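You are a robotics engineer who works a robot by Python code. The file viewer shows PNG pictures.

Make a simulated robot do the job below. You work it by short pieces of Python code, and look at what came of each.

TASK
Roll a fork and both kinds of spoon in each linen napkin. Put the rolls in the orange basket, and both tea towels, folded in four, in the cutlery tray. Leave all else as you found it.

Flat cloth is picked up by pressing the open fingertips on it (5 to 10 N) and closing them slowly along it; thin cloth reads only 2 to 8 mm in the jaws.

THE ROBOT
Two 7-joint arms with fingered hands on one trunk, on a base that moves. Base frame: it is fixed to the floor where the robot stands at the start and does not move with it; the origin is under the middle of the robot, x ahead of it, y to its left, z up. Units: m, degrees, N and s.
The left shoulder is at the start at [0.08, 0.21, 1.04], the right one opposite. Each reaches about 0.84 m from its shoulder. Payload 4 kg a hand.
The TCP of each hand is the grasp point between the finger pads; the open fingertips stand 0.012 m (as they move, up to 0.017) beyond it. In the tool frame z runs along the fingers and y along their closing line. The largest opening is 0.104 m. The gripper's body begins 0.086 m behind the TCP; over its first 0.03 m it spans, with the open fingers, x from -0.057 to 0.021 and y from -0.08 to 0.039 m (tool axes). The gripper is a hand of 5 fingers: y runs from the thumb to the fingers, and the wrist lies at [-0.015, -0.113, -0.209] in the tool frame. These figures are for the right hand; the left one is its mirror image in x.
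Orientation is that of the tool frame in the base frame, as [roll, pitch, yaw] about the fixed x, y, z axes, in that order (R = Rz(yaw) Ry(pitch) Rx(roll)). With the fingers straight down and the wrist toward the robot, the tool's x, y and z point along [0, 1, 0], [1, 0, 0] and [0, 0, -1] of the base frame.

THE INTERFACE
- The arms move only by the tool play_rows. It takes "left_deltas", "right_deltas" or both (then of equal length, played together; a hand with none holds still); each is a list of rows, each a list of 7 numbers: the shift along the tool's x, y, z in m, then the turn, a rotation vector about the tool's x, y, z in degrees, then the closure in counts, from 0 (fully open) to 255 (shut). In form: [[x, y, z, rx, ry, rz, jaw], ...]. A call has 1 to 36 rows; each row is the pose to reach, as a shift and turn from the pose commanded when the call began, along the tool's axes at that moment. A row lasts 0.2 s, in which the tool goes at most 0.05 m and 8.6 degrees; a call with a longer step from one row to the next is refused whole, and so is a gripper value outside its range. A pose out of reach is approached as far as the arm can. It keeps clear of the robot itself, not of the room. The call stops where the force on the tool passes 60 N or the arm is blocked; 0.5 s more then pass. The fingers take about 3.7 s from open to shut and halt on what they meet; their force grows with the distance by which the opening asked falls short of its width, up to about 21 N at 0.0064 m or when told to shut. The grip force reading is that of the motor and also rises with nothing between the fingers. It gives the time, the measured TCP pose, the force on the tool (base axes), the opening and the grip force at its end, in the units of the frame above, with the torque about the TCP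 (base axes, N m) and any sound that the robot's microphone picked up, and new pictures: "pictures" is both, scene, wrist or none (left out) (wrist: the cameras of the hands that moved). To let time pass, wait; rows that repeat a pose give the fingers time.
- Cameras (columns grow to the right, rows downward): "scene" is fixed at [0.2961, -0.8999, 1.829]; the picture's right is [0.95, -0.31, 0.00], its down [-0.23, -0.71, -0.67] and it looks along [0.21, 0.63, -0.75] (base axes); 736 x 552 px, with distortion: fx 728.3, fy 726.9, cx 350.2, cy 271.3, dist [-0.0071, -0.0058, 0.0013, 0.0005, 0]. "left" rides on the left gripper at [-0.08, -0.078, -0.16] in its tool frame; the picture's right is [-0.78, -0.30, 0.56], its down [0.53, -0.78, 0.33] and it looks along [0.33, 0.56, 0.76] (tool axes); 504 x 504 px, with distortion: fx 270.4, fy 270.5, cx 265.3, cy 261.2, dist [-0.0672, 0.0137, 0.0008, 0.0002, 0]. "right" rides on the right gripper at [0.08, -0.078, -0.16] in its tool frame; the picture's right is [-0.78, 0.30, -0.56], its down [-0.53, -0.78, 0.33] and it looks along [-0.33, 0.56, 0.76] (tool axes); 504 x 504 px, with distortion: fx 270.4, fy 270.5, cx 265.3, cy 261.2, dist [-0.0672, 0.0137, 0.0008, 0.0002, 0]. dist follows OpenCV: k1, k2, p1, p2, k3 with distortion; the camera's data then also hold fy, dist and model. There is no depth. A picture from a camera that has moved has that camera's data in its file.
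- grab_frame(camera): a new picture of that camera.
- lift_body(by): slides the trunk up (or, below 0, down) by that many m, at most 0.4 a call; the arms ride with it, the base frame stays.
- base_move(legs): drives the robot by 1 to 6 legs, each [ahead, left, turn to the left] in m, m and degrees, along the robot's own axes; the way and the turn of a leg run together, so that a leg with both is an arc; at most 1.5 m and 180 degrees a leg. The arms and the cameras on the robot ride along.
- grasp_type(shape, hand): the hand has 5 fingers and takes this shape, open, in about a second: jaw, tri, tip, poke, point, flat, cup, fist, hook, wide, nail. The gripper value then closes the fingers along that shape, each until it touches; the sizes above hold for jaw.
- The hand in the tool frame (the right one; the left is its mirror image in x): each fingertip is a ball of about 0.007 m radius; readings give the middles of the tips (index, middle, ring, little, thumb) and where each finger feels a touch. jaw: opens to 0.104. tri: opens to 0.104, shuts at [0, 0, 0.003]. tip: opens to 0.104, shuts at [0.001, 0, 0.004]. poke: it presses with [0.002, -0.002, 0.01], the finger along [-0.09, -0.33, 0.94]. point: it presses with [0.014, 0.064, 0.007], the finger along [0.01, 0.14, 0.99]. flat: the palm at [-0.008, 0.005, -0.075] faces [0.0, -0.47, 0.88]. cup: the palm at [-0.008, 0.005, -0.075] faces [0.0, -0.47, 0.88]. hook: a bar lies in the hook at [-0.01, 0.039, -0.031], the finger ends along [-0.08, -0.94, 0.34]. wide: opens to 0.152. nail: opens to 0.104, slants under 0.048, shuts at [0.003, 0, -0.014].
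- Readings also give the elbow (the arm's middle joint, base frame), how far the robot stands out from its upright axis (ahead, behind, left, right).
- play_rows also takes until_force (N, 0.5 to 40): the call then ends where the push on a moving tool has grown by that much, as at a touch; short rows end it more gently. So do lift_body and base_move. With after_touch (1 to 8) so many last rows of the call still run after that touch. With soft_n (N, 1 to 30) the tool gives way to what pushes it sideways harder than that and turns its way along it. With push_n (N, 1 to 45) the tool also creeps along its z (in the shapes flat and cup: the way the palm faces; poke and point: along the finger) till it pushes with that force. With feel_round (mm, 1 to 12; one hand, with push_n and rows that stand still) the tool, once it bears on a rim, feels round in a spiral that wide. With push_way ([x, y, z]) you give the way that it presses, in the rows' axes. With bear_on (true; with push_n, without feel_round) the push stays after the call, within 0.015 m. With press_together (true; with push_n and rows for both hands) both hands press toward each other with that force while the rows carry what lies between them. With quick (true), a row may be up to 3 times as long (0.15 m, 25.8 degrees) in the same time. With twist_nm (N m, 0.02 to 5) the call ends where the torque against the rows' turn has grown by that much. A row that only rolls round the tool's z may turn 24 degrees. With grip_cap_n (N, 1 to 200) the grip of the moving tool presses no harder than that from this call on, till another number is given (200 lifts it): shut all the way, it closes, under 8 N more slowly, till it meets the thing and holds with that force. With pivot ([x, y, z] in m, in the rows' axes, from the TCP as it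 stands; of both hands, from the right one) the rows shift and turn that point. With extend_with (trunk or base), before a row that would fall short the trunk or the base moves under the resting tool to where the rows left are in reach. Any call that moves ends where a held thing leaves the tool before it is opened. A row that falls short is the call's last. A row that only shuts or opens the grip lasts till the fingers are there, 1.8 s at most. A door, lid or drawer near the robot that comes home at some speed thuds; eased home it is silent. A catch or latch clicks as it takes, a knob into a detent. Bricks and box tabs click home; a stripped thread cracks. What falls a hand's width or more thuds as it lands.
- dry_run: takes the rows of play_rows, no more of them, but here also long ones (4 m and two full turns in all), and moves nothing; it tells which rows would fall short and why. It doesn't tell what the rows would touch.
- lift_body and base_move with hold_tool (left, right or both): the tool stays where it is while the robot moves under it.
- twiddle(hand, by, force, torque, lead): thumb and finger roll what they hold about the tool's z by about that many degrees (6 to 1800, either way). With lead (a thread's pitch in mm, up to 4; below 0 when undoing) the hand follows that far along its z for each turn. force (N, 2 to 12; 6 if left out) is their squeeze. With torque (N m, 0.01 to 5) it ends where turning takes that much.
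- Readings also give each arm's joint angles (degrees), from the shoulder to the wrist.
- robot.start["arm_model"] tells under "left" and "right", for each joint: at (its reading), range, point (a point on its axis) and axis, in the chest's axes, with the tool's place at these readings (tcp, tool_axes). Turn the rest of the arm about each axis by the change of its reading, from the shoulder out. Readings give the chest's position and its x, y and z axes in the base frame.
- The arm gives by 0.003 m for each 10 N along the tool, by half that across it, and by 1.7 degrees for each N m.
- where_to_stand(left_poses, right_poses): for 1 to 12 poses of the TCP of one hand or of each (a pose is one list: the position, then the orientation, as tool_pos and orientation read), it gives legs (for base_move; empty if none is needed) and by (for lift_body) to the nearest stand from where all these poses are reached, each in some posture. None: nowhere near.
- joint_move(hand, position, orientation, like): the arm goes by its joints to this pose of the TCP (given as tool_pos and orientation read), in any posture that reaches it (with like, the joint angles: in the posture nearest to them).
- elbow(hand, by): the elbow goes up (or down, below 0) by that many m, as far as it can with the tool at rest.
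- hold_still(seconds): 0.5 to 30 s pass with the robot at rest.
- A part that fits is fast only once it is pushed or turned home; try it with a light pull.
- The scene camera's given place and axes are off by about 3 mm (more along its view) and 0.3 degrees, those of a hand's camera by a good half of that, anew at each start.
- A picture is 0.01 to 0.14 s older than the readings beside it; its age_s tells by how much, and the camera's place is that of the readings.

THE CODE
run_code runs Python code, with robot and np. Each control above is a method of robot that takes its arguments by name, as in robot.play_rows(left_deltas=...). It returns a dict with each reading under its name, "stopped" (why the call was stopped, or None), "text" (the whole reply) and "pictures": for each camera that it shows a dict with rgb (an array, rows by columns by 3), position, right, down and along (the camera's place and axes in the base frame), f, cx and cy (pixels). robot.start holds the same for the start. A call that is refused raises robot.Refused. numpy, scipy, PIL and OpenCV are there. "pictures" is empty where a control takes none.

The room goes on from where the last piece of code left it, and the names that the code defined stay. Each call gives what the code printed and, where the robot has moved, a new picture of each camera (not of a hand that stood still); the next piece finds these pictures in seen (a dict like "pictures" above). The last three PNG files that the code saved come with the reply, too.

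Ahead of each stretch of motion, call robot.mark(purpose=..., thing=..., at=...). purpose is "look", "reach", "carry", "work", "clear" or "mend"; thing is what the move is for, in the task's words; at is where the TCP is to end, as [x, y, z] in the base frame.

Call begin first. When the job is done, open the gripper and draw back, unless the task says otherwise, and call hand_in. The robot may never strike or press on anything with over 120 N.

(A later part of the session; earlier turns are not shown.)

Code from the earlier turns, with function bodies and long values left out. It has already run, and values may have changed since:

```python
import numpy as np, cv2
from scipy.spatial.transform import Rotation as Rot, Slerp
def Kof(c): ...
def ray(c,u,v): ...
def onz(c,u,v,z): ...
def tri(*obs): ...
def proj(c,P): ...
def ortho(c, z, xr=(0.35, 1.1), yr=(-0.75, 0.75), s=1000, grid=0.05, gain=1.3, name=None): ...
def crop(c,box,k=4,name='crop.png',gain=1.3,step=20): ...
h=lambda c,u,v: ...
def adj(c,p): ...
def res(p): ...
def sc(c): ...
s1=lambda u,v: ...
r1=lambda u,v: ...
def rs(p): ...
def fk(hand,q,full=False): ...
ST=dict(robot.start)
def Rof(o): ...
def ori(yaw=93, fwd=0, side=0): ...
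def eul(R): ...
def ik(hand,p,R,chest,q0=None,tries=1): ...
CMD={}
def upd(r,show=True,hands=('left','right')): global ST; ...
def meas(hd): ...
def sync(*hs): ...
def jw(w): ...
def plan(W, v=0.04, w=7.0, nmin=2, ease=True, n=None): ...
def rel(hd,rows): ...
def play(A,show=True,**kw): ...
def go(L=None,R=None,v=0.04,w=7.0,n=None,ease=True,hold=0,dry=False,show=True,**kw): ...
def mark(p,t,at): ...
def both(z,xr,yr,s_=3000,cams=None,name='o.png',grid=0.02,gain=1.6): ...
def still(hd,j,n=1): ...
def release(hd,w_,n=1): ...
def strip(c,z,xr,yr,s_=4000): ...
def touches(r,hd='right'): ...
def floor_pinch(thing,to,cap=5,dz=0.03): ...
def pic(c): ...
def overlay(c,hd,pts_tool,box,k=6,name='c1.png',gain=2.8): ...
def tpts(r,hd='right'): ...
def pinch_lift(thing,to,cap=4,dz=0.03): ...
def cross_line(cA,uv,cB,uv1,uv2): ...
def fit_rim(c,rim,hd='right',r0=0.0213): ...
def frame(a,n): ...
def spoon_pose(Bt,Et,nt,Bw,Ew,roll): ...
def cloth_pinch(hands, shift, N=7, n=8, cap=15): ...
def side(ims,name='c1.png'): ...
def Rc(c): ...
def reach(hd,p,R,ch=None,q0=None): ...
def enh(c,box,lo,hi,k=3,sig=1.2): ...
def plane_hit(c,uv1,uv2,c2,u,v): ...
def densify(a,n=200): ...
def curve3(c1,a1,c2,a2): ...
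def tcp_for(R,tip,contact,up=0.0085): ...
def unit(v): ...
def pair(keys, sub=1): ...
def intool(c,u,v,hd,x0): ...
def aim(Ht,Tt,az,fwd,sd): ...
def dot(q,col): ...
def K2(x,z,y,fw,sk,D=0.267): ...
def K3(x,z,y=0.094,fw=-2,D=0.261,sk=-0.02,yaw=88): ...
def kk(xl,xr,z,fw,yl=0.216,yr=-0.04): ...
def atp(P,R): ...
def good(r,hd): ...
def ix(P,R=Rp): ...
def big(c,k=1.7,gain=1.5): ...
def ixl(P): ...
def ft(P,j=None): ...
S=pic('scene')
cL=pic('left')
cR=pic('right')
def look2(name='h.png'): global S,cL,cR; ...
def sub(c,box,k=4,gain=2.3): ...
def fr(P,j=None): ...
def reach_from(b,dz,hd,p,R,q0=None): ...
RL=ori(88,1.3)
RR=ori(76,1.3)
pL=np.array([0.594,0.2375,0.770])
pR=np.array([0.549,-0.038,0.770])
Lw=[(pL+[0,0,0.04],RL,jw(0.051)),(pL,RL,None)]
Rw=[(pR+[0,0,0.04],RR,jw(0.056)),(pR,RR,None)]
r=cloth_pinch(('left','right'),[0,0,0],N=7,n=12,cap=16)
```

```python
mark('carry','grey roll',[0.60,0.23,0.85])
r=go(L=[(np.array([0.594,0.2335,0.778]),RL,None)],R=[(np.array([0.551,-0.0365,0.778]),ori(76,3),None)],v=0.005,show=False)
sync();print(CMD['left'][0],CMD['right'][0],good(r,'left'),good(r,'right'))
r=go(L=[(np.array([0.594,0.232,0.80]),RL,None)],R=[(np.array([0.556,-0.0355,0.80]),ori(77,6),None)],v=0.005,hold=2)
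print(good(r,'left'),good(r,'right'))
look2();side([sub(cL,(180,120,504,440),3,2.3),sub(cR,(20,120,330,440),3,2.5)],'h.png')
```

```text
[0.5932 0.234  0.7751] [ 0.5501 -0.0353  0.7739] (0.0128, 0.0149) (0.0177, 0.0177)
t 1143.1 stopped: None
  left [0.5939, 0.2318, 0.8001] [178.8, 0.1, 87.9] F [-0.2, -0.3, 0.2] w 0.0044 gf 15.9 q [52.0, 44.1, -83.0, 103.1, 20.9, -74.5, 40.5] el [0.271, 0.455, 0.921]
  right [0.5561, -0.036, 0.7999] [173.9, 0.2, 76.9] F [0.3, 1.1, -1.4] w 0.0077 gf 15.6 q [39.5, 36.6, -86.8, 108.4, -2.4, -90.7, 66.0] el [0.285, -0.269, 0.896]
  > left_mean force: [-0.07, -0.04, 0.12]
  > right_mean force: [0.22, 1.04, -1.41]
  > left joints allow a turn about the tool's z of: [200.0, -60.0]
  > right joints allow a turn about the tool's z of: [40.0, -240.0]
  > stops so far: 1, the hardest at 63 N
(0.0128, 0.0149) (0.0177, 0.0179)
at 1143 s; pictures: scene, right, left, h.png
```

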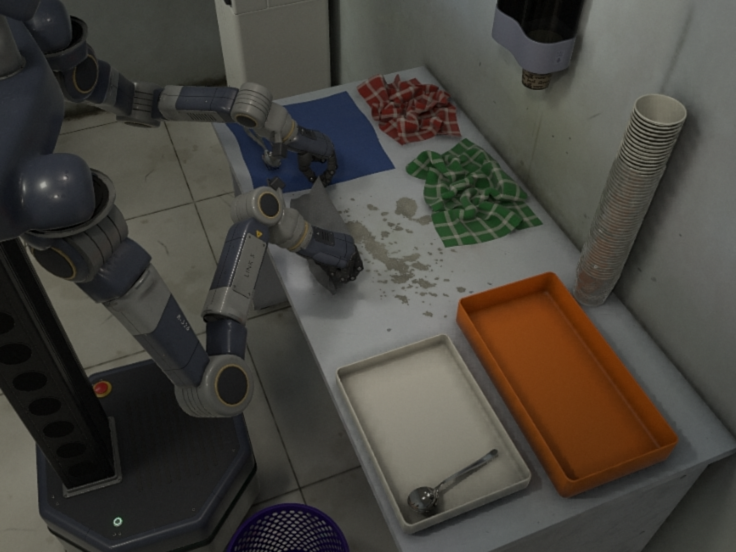

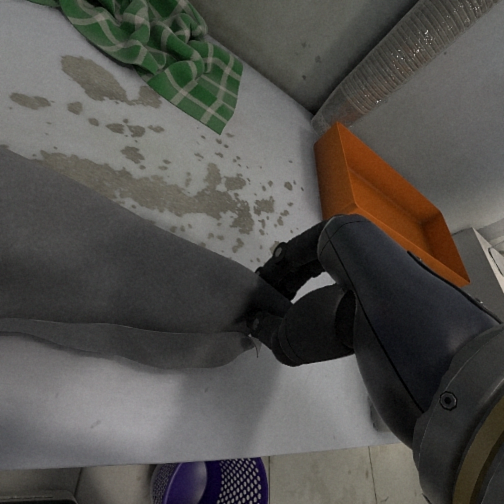

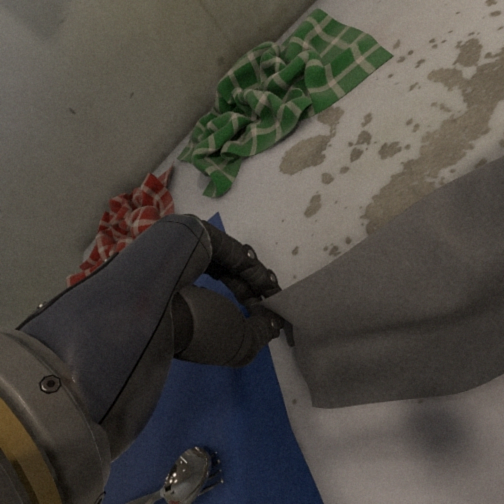

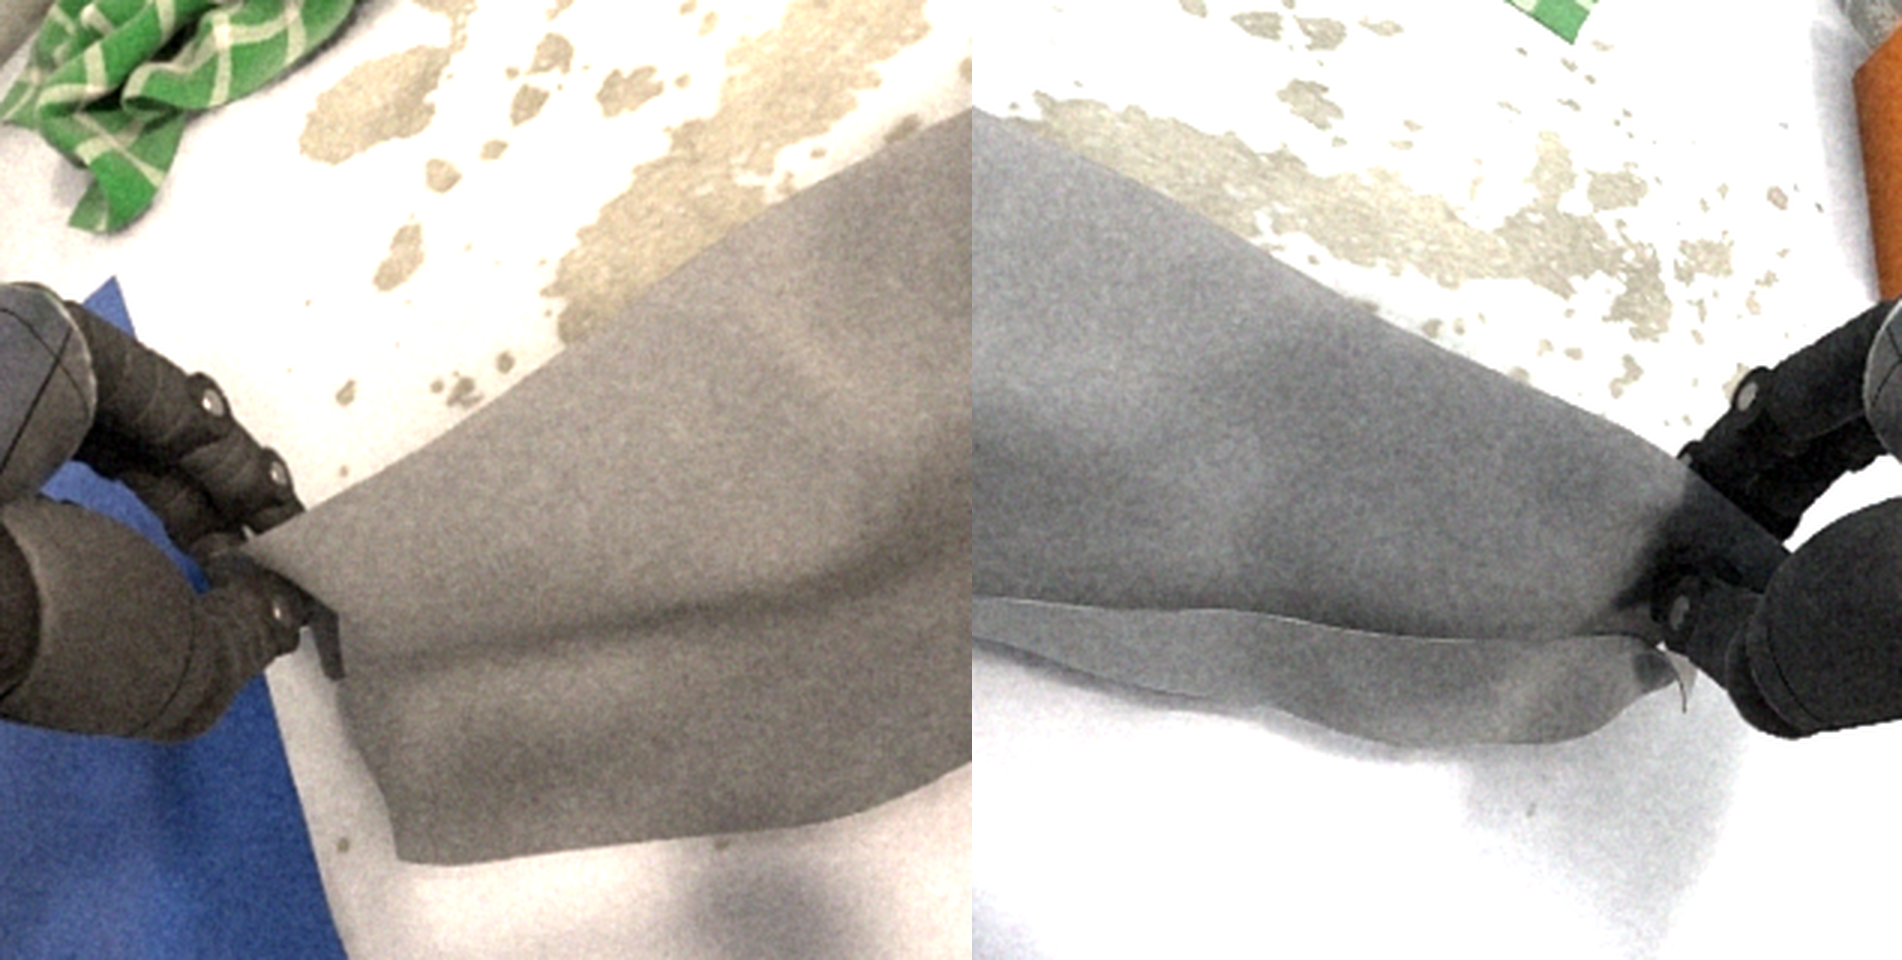

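```python
print(r['left_fingertips'],r['right_fingertips'])
crop(cL,(230,260,370,420),k=7,name='a.png',gain=2.8,step=10)
crop(S,(270,160,380,300),k=8,name='c.png',gain=2.1,step=10)
both(0.765,(0.48,0.66),(-0.08,0.28),s_=2800,cams=[cL,cR],name='o.png',grid=0.02,gain=2.1)
```

```text
[[-0.0081, 0.0096, 0.0038], [0.0084, 0.0057, 0.0017], [0.0253, -0.004, -0.064], [0.0367, -0.0055, -0.0697], [-0.0009, -0.003, 0.0006]] [[0.0088, 0.0113, 0.0027], [-0.0092, 0.0096, 0.003], [-0.0253, -0.0039, -0.0653], [-0.0367, -0.0061, -0.0702], [0.001, -0.0047, 0.001]]
at 1143 s; pictures: a.png, c.png, o.png
```

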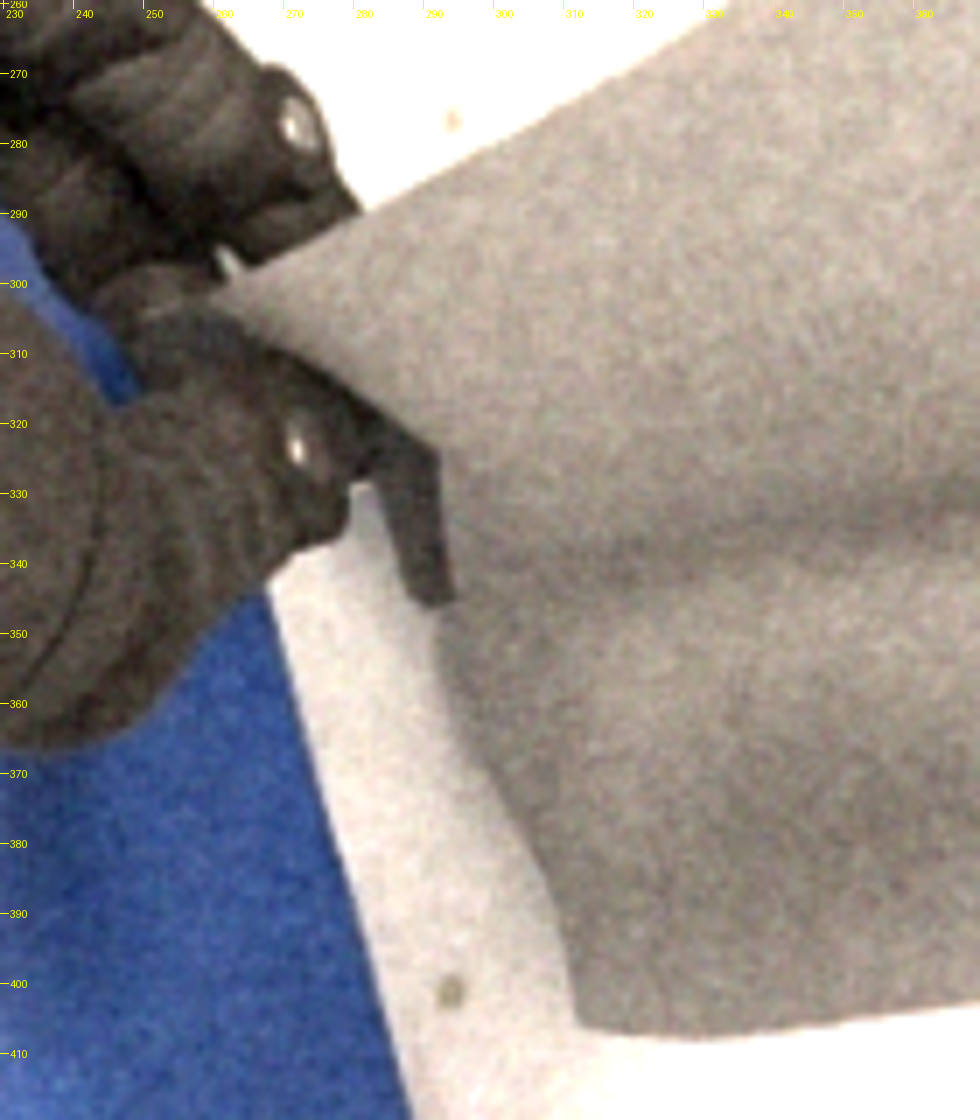

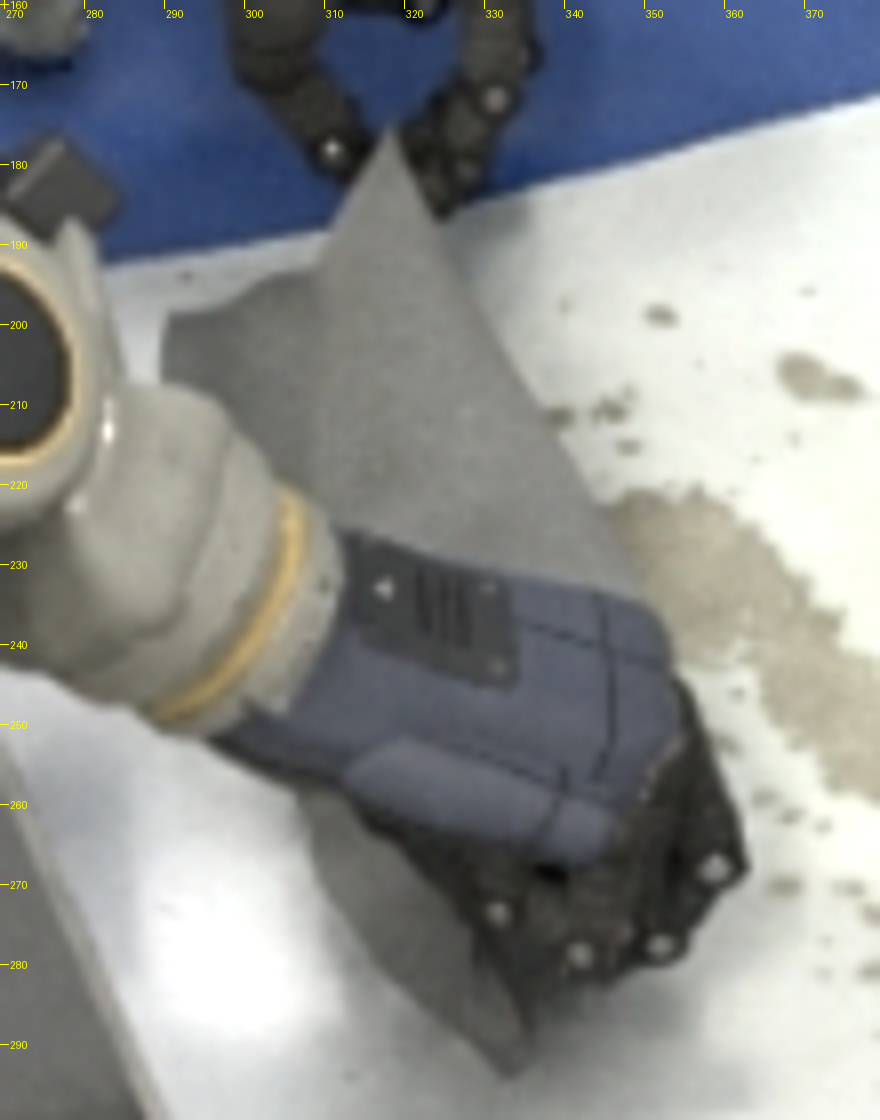

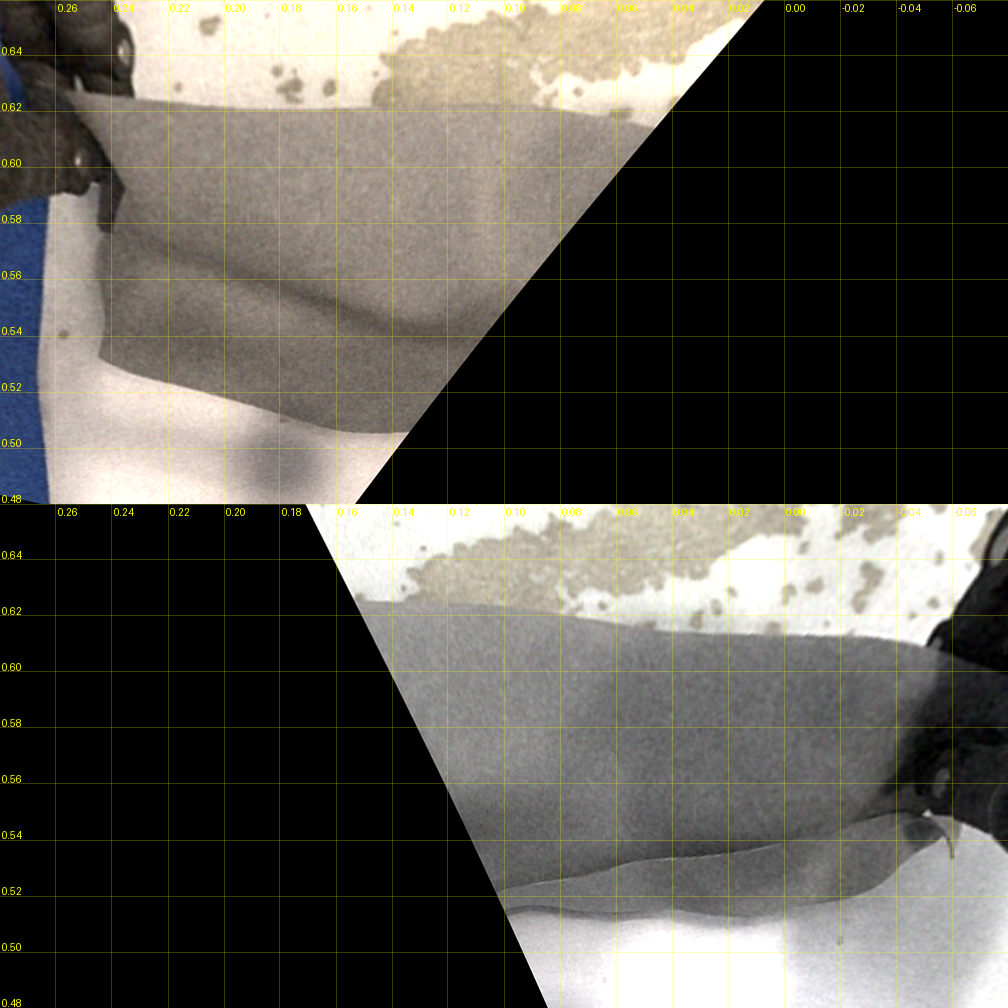

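```python
mark('mend','grey roll: left end',[0.615,0.235,0.768])
r=go(L=[(np.array([0.606,0.234,0.785]),RL,None),(np.array([0.617,0.236,0.769]),RL,None)],R=[(np.array([0.556,-0.036,0.788]),ori(77,5),None),(np.array([0.556,-0.036,0.776]),ori(77,4),None)],v=0.006,show=False)
r=play({'left':[(*CMD['left'],jw(0.022))]*2},show=False)
r=go(L=[(np.array([0.617,0.242,0.795]),RL,jw(0.026)),(np.array([0.585,0.245,0.822]),ori(100,1.3),jw(0.046))],v=0.012)
look2();side([sub(cL,(180,120,504,440),3,2.3),sub(S,(270,160,380,300),7,2.1)],'h.png')
both(0.76,(0.48,0.66),(0.08,0.28),s_=4000,cams=[cL,S],name='o.png',grid=0.01,gain=2.1)
```

```text
t 1148.6 stopped: None
  left [0.5848, 0.2452, 0.8218] [178.8, 0.1, 99.9] F [0.3, 0.1, 1.4] w 0.0451 gf 0.0 q [49.7, 44.3, -80.5, 106.9, 15.8, -85.2, 51.8] el [0.278, 0.45, 0.921]
  > left joints allow a turn about the tool's z of: [220.0, -50.0]
  > stops so far: 1, the hardest at 63 N
at 1149 s; pictures: scene, right, left, h.png, o.png
```

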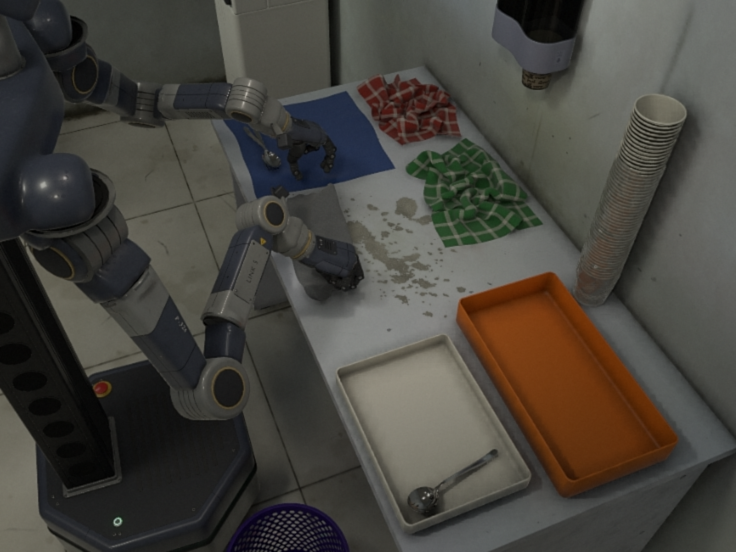

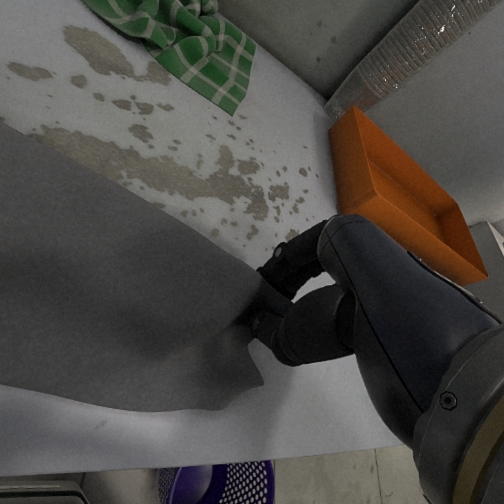

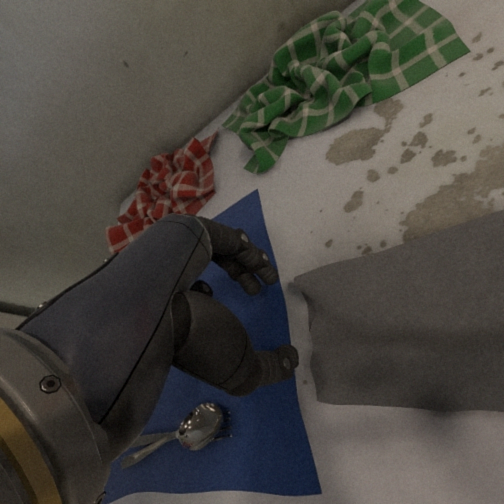

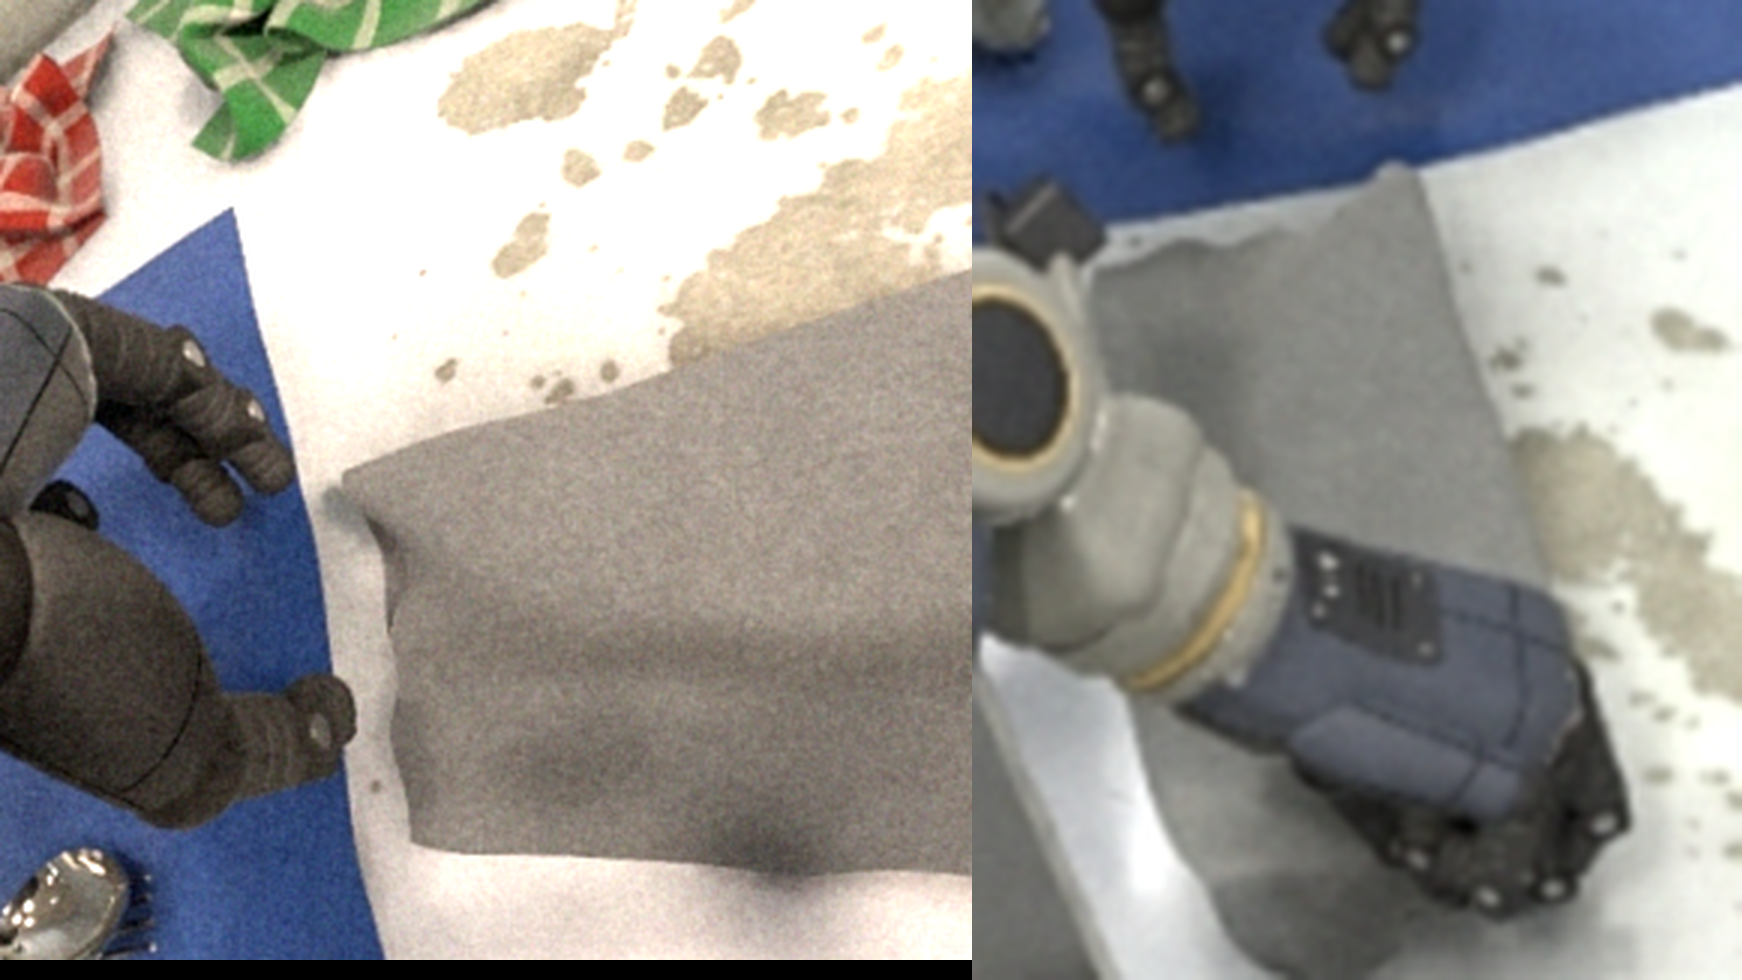

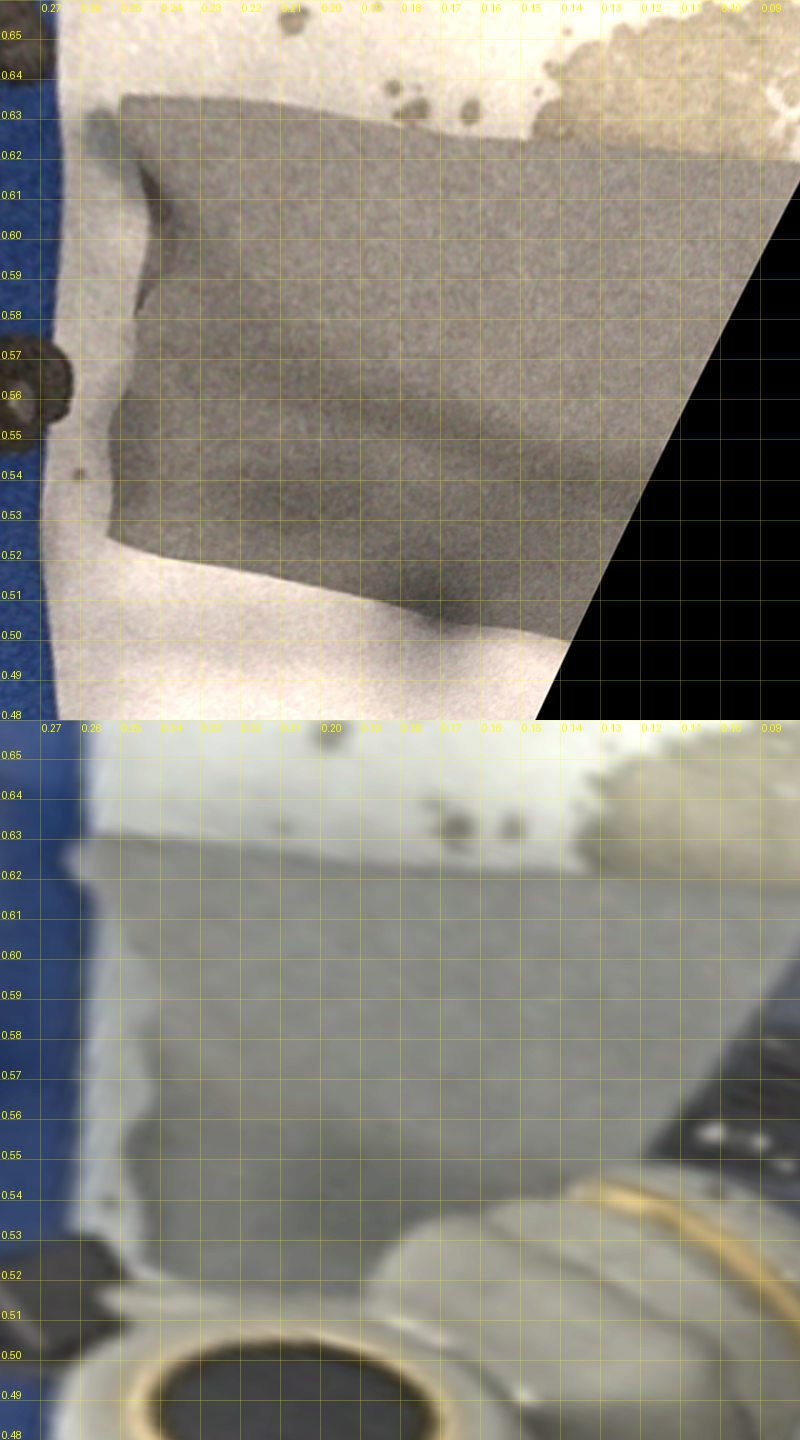

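```python
RL=ori(100,1.3)
r=go(L=[(np.array([0.586,0.232,0.795]),RL,jw(0.05)),(np.array([0.586,0.231,0.768]),RL,None)],v=0.01,show=False)
look2();a=sub(cL,(180,180,440,440),3,2.3)
r=cloth_pinch(('left',),[0,0,0],N=9,n=12,cap=16)
print(good(r,'left'))
look2();side([a,sub(cL,(180,180,440,440),3,2.3)],'h.png')
crop(S,(270,160,380,260),k=8,name='c.png',gain=2.1,step=10)
```

```text
t 1151.8 stopped: None
  left [0.5866, 0.2307, 0.7625] [178.7, 0.2, 99.9] F [-1.1, -0.5, 7.4] w 0.0491 gf 0.2 q [50.7, 38.5, -86.9, 100.4, 8.5, -76.5, 54.2] el [0.261, 0.436, 0.902]
  > left_mean force: [-0.66, -0.42, 3.36]
  > left_touch: [-, -, -, -, [-0.0045, -0.0359, 0.0117]]
  > right_mean force: [0.67, 0.88, 0.26]
  > left joints allow a turn about the tool's z of: [210.0, -70.0]
  > stops so far: 1, the hardest at 63 N
t 1156.8 stopped: None
  left [0.5869, 0.2309, 0.762] [178.4, 0.2, 99.8] F [-0.2, -0.9, 10.0] w 0.0114 gf 16.1 q [51.0, 38.2, -87.0, 100.4, 8.1, -76.1, 54.1] el [0.26, 0.435, 0.901]
  > left_mean force: [-0.31, -1.15, 8.73]
  > left_touch: [-, -, -, -, [-0.0054, -0.0047, 0.0094]]
  > right_mean force: [0.75, 1.08, 0.43]
  > left joints allow a turn about the tool's z of: [210.0, -70.0]
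  > stops so far: 1, the hardest at 63 N
left [[-0.0087, 0.0125, 0.0032], [0.0096, 0.0114, 0.0029], [0.0254, -0.0044, -0.0661], [0.0365, -0.0059, -0.07], [-0.0016, -0.003, 0.0002]]
(0.0173, 0.0173)
at 1157 s; pictures: scene, left, h.png, c.png
```

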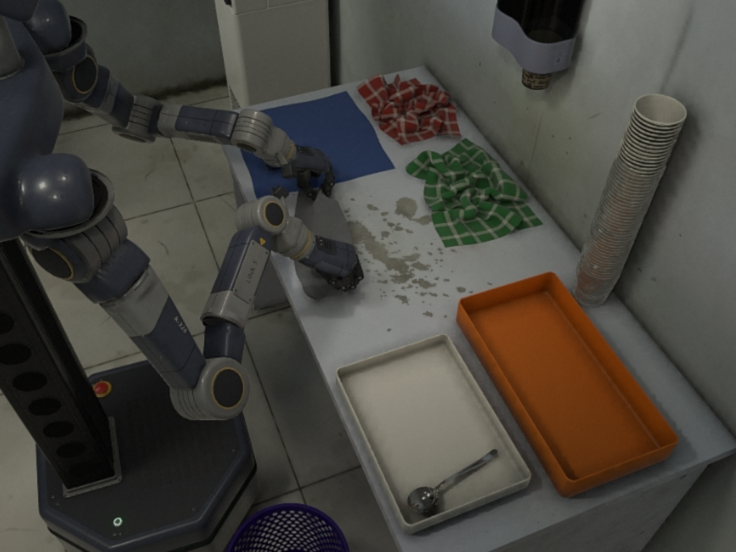

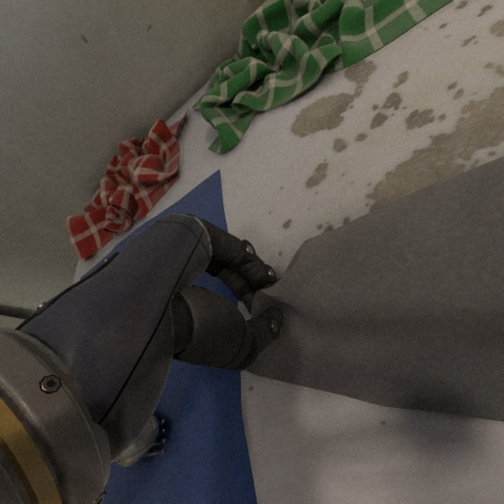

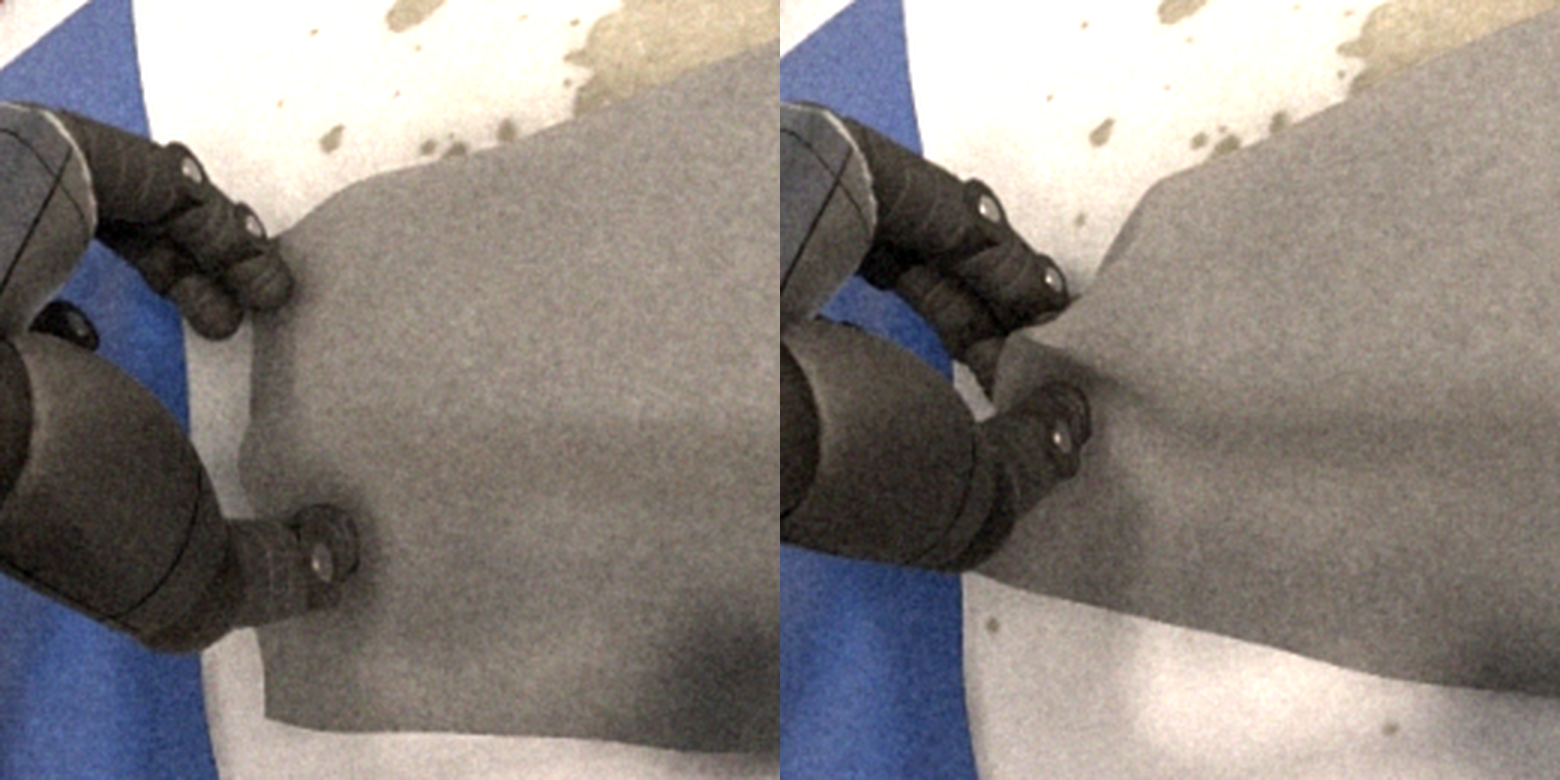

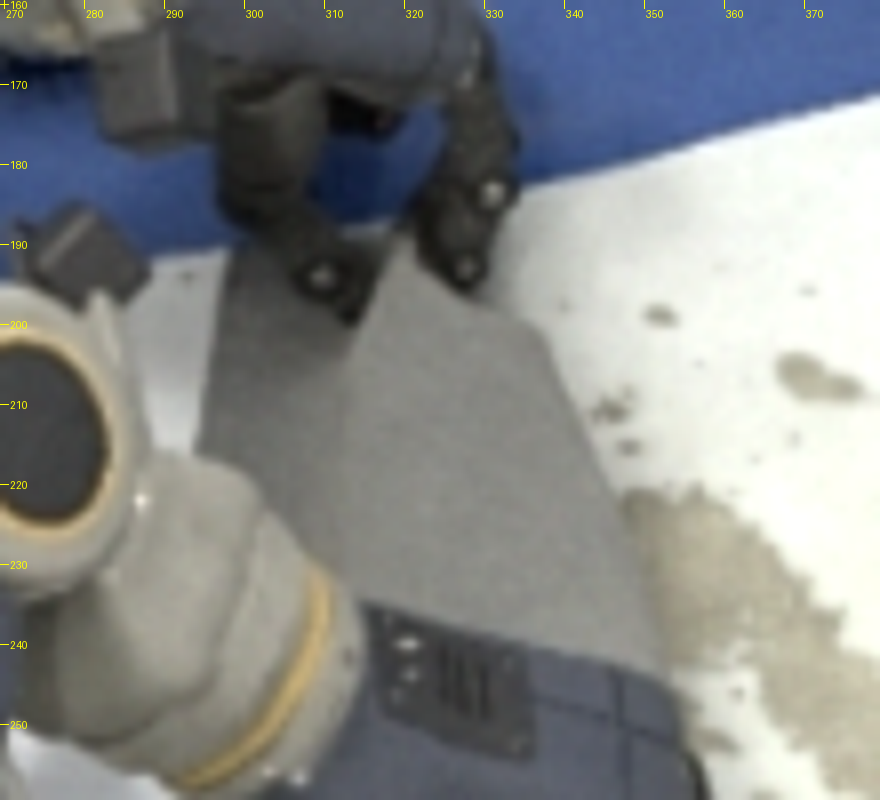

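```python
mark('carry','grey roll',[0.59,0.23,0.85])
r=go(L=[(np.array([0.587,0.231,0.779]),RL,None)],v=0.005,show=False)
sync('left');print(CMD['left'][0],good(r,'left'),r['left_grip_width'])
RL=ori(96,4)
r=go(L=[(np.array([0.587,0.230,0.805]),RL,None)],R=[(np.array([0.560,-0.036,0.805]),ori(80,7),None)],v=0.005,hold=1)
print(good(r,'left'),good(r,'right'))
look2();side([sub(cL,(180,120,504,440),3,2.3),sub(cR,(20,120,330,440),3,2.5)],'h.png')
crop(S,(270,160,380,300),k=7,name='c.png',gain=2.1,step=10)
```

```text
[0.5871 0.2307 0.7748] (0.0167, 0.0167) 0.0097
t 1161.0 stopped: None
  left [0.5866, 0.2301, 0.8048] [176.1, 0.0, 96.2] F [-0.4, -0.2, 0.1] w 0.0097 gf 15.8 q [51.0, 41.0, -84.3, 106.4, 11.2, -79.4, 50.2] el [0.267, 0.444, 0.91]
  right [0.5604, -0.0361, 0.8053] [172.6, 0.0, 79.7] F [-1.2, 0.2, -1.8] w 0.0077 gf 15.9 q [41.5, 38.0, -88.4, 109.3, -1.4, -88.0, 64.5] el [0.285, -0.278, 0.901]
  > left joints allow a turn about the tool's z of: [210.0, -60.0]
  > right joints allow a turn about the tool's z of: [40.0, -240.0]
  > stops so far: 1, the hardest at 63 N
(0.0169, 0.0169) (0.0165, 0.017)
at 1161 s; pictures: scene, right, left, h.png, c.png
```

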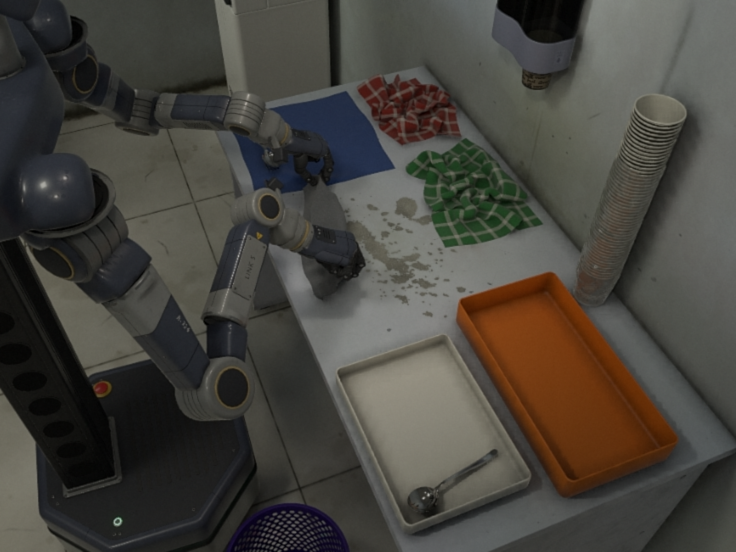

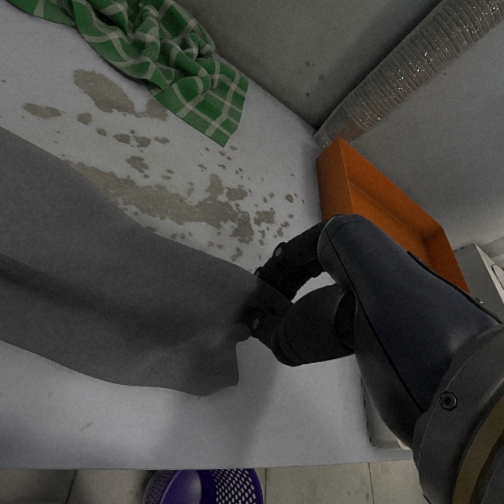

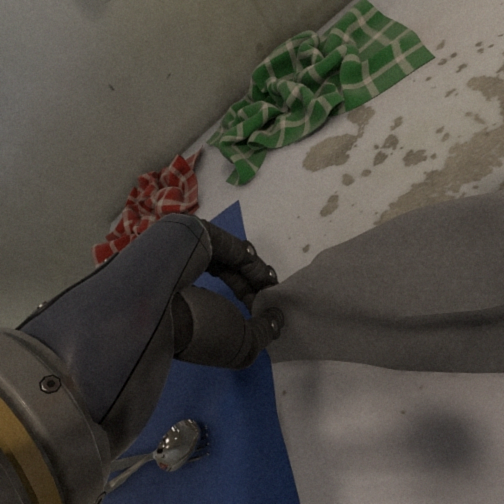

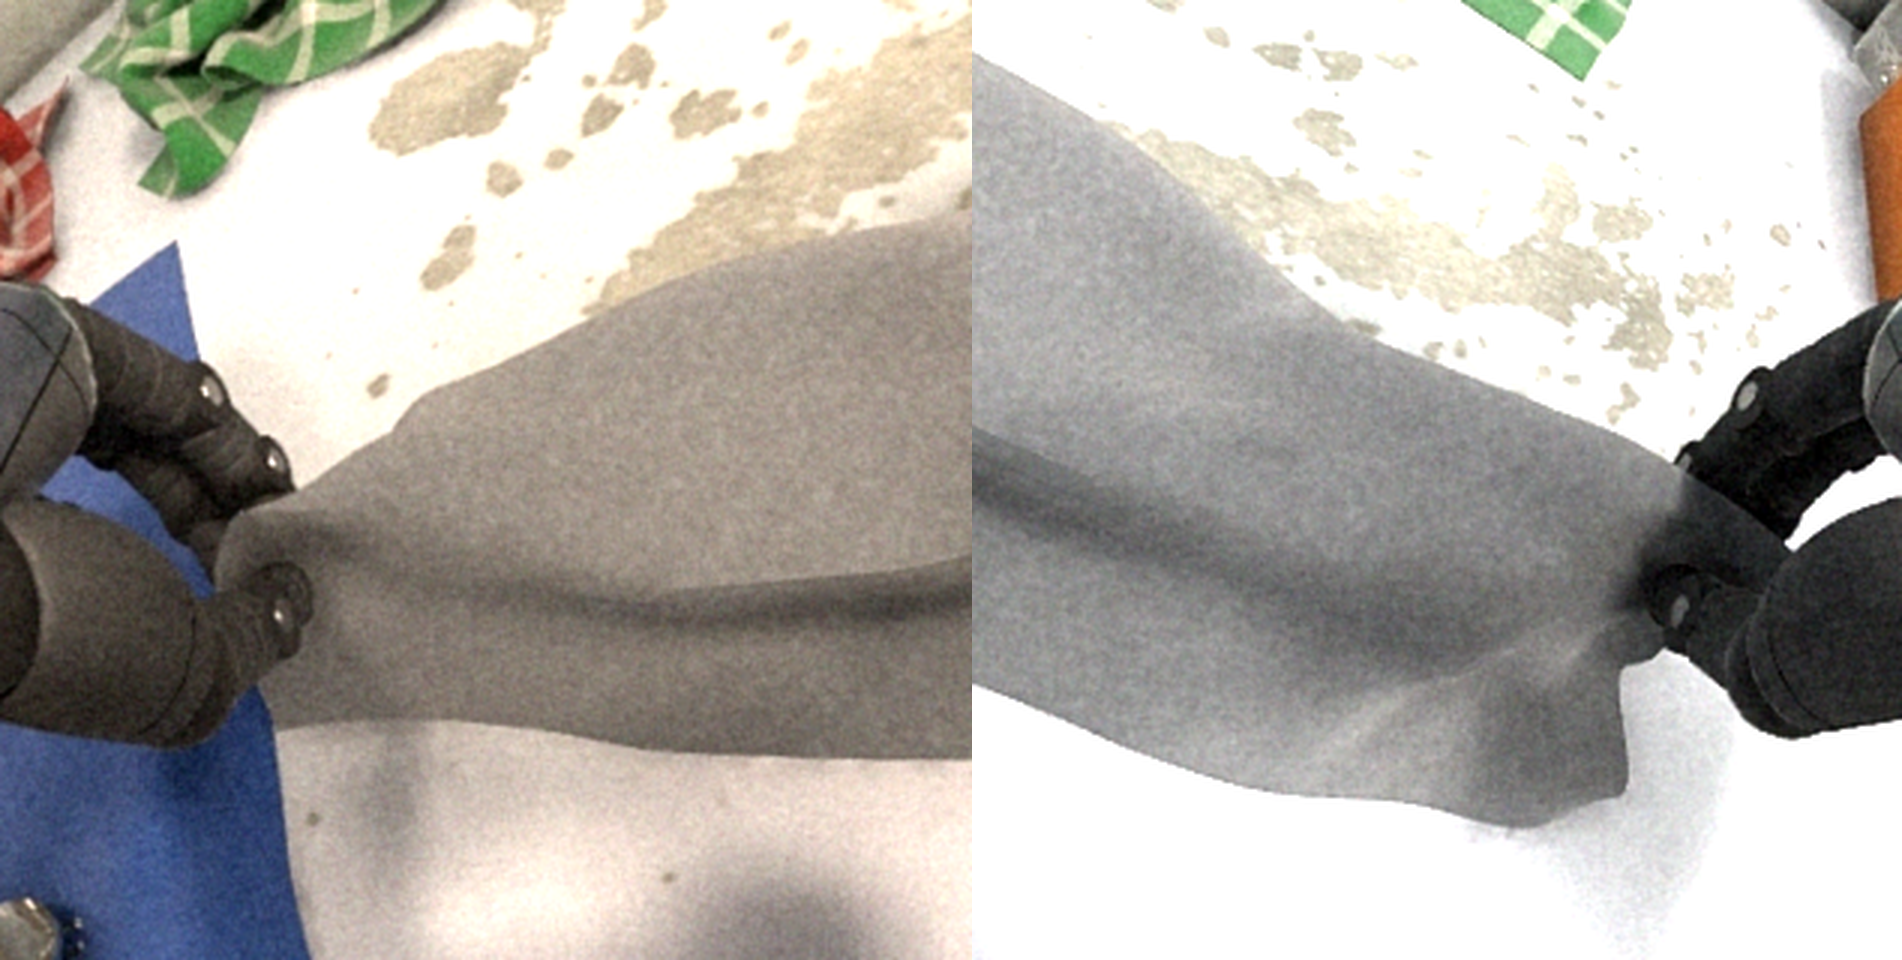

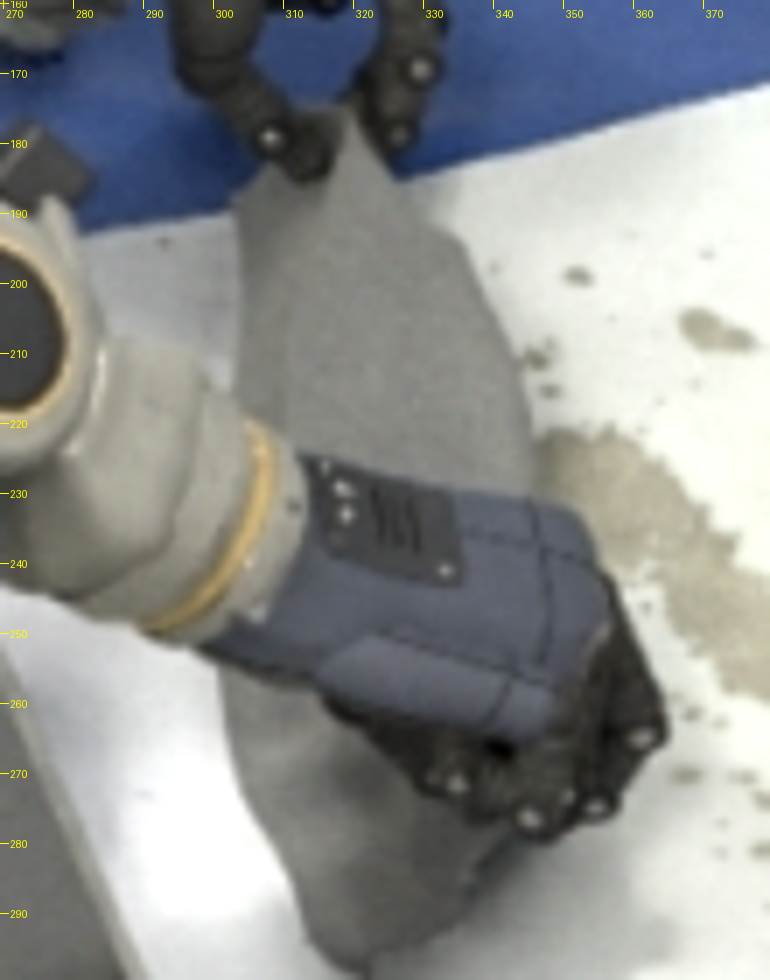

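```python
RL=ori(90,10);RR=ori(84,12)
r=go(L=[(np.array([0.59,0.231,0.828]),ori(93,7),None),(np.array([0.605,0.231,0.852]),RL,None)],R=[(np.array([0.572,-0.036,0.828]),ori(82,10),None),(np.array([0.603,-0.0365,0.852]),RR,None)],v=0.006,hold=2)
print(good(r,'left'),good(r,'right'))
look2();side([big(cL,gain=1.9),big(cR,gain=2)],'h.png')
crop(S,(270,130,400,300),k=7,name='c.png',gain=2.1,step=10)
```

```text
t 1166.2 stopped: None
  left [0.6046, 0.2312, 0.8518] [170.3, 0.0, 90.2] F [-1.1, -0.1, -1.0] w 0.0097 gf 16.6 q [51.6, 45.9, -81.2, 109.7, 15.5, -76.3, 45.3] el [0.276, 0.459, 0.926]
  right [0.6031, -0.0374, 0.8526] [167.7, 0.3, 83.8] F [-0.7, 1.6, -2.3] w 0.0077 gf 16.2 q [37.2, 45.5, -81.1, 108.0, 3.8, -85.5, 60.1] el [0.317, -0.284, 0.925]
  > left_mean force: [-1.01, -0.03, -0.9]
  > right_mean force: [-0.7, 1.36, -2.41]
  > left joints allow a turn about the tool's z of: [210.0, -60.0]
  > right joints allow a turn about the tool's z of: [50.0, -230.0]
  > stops so far: 1, the hardest at 63 N
(0.0169, 0.0169) (0.0165, 0.017)
at 1166 s; pictures: scene, right, left, h.png, c.png
```

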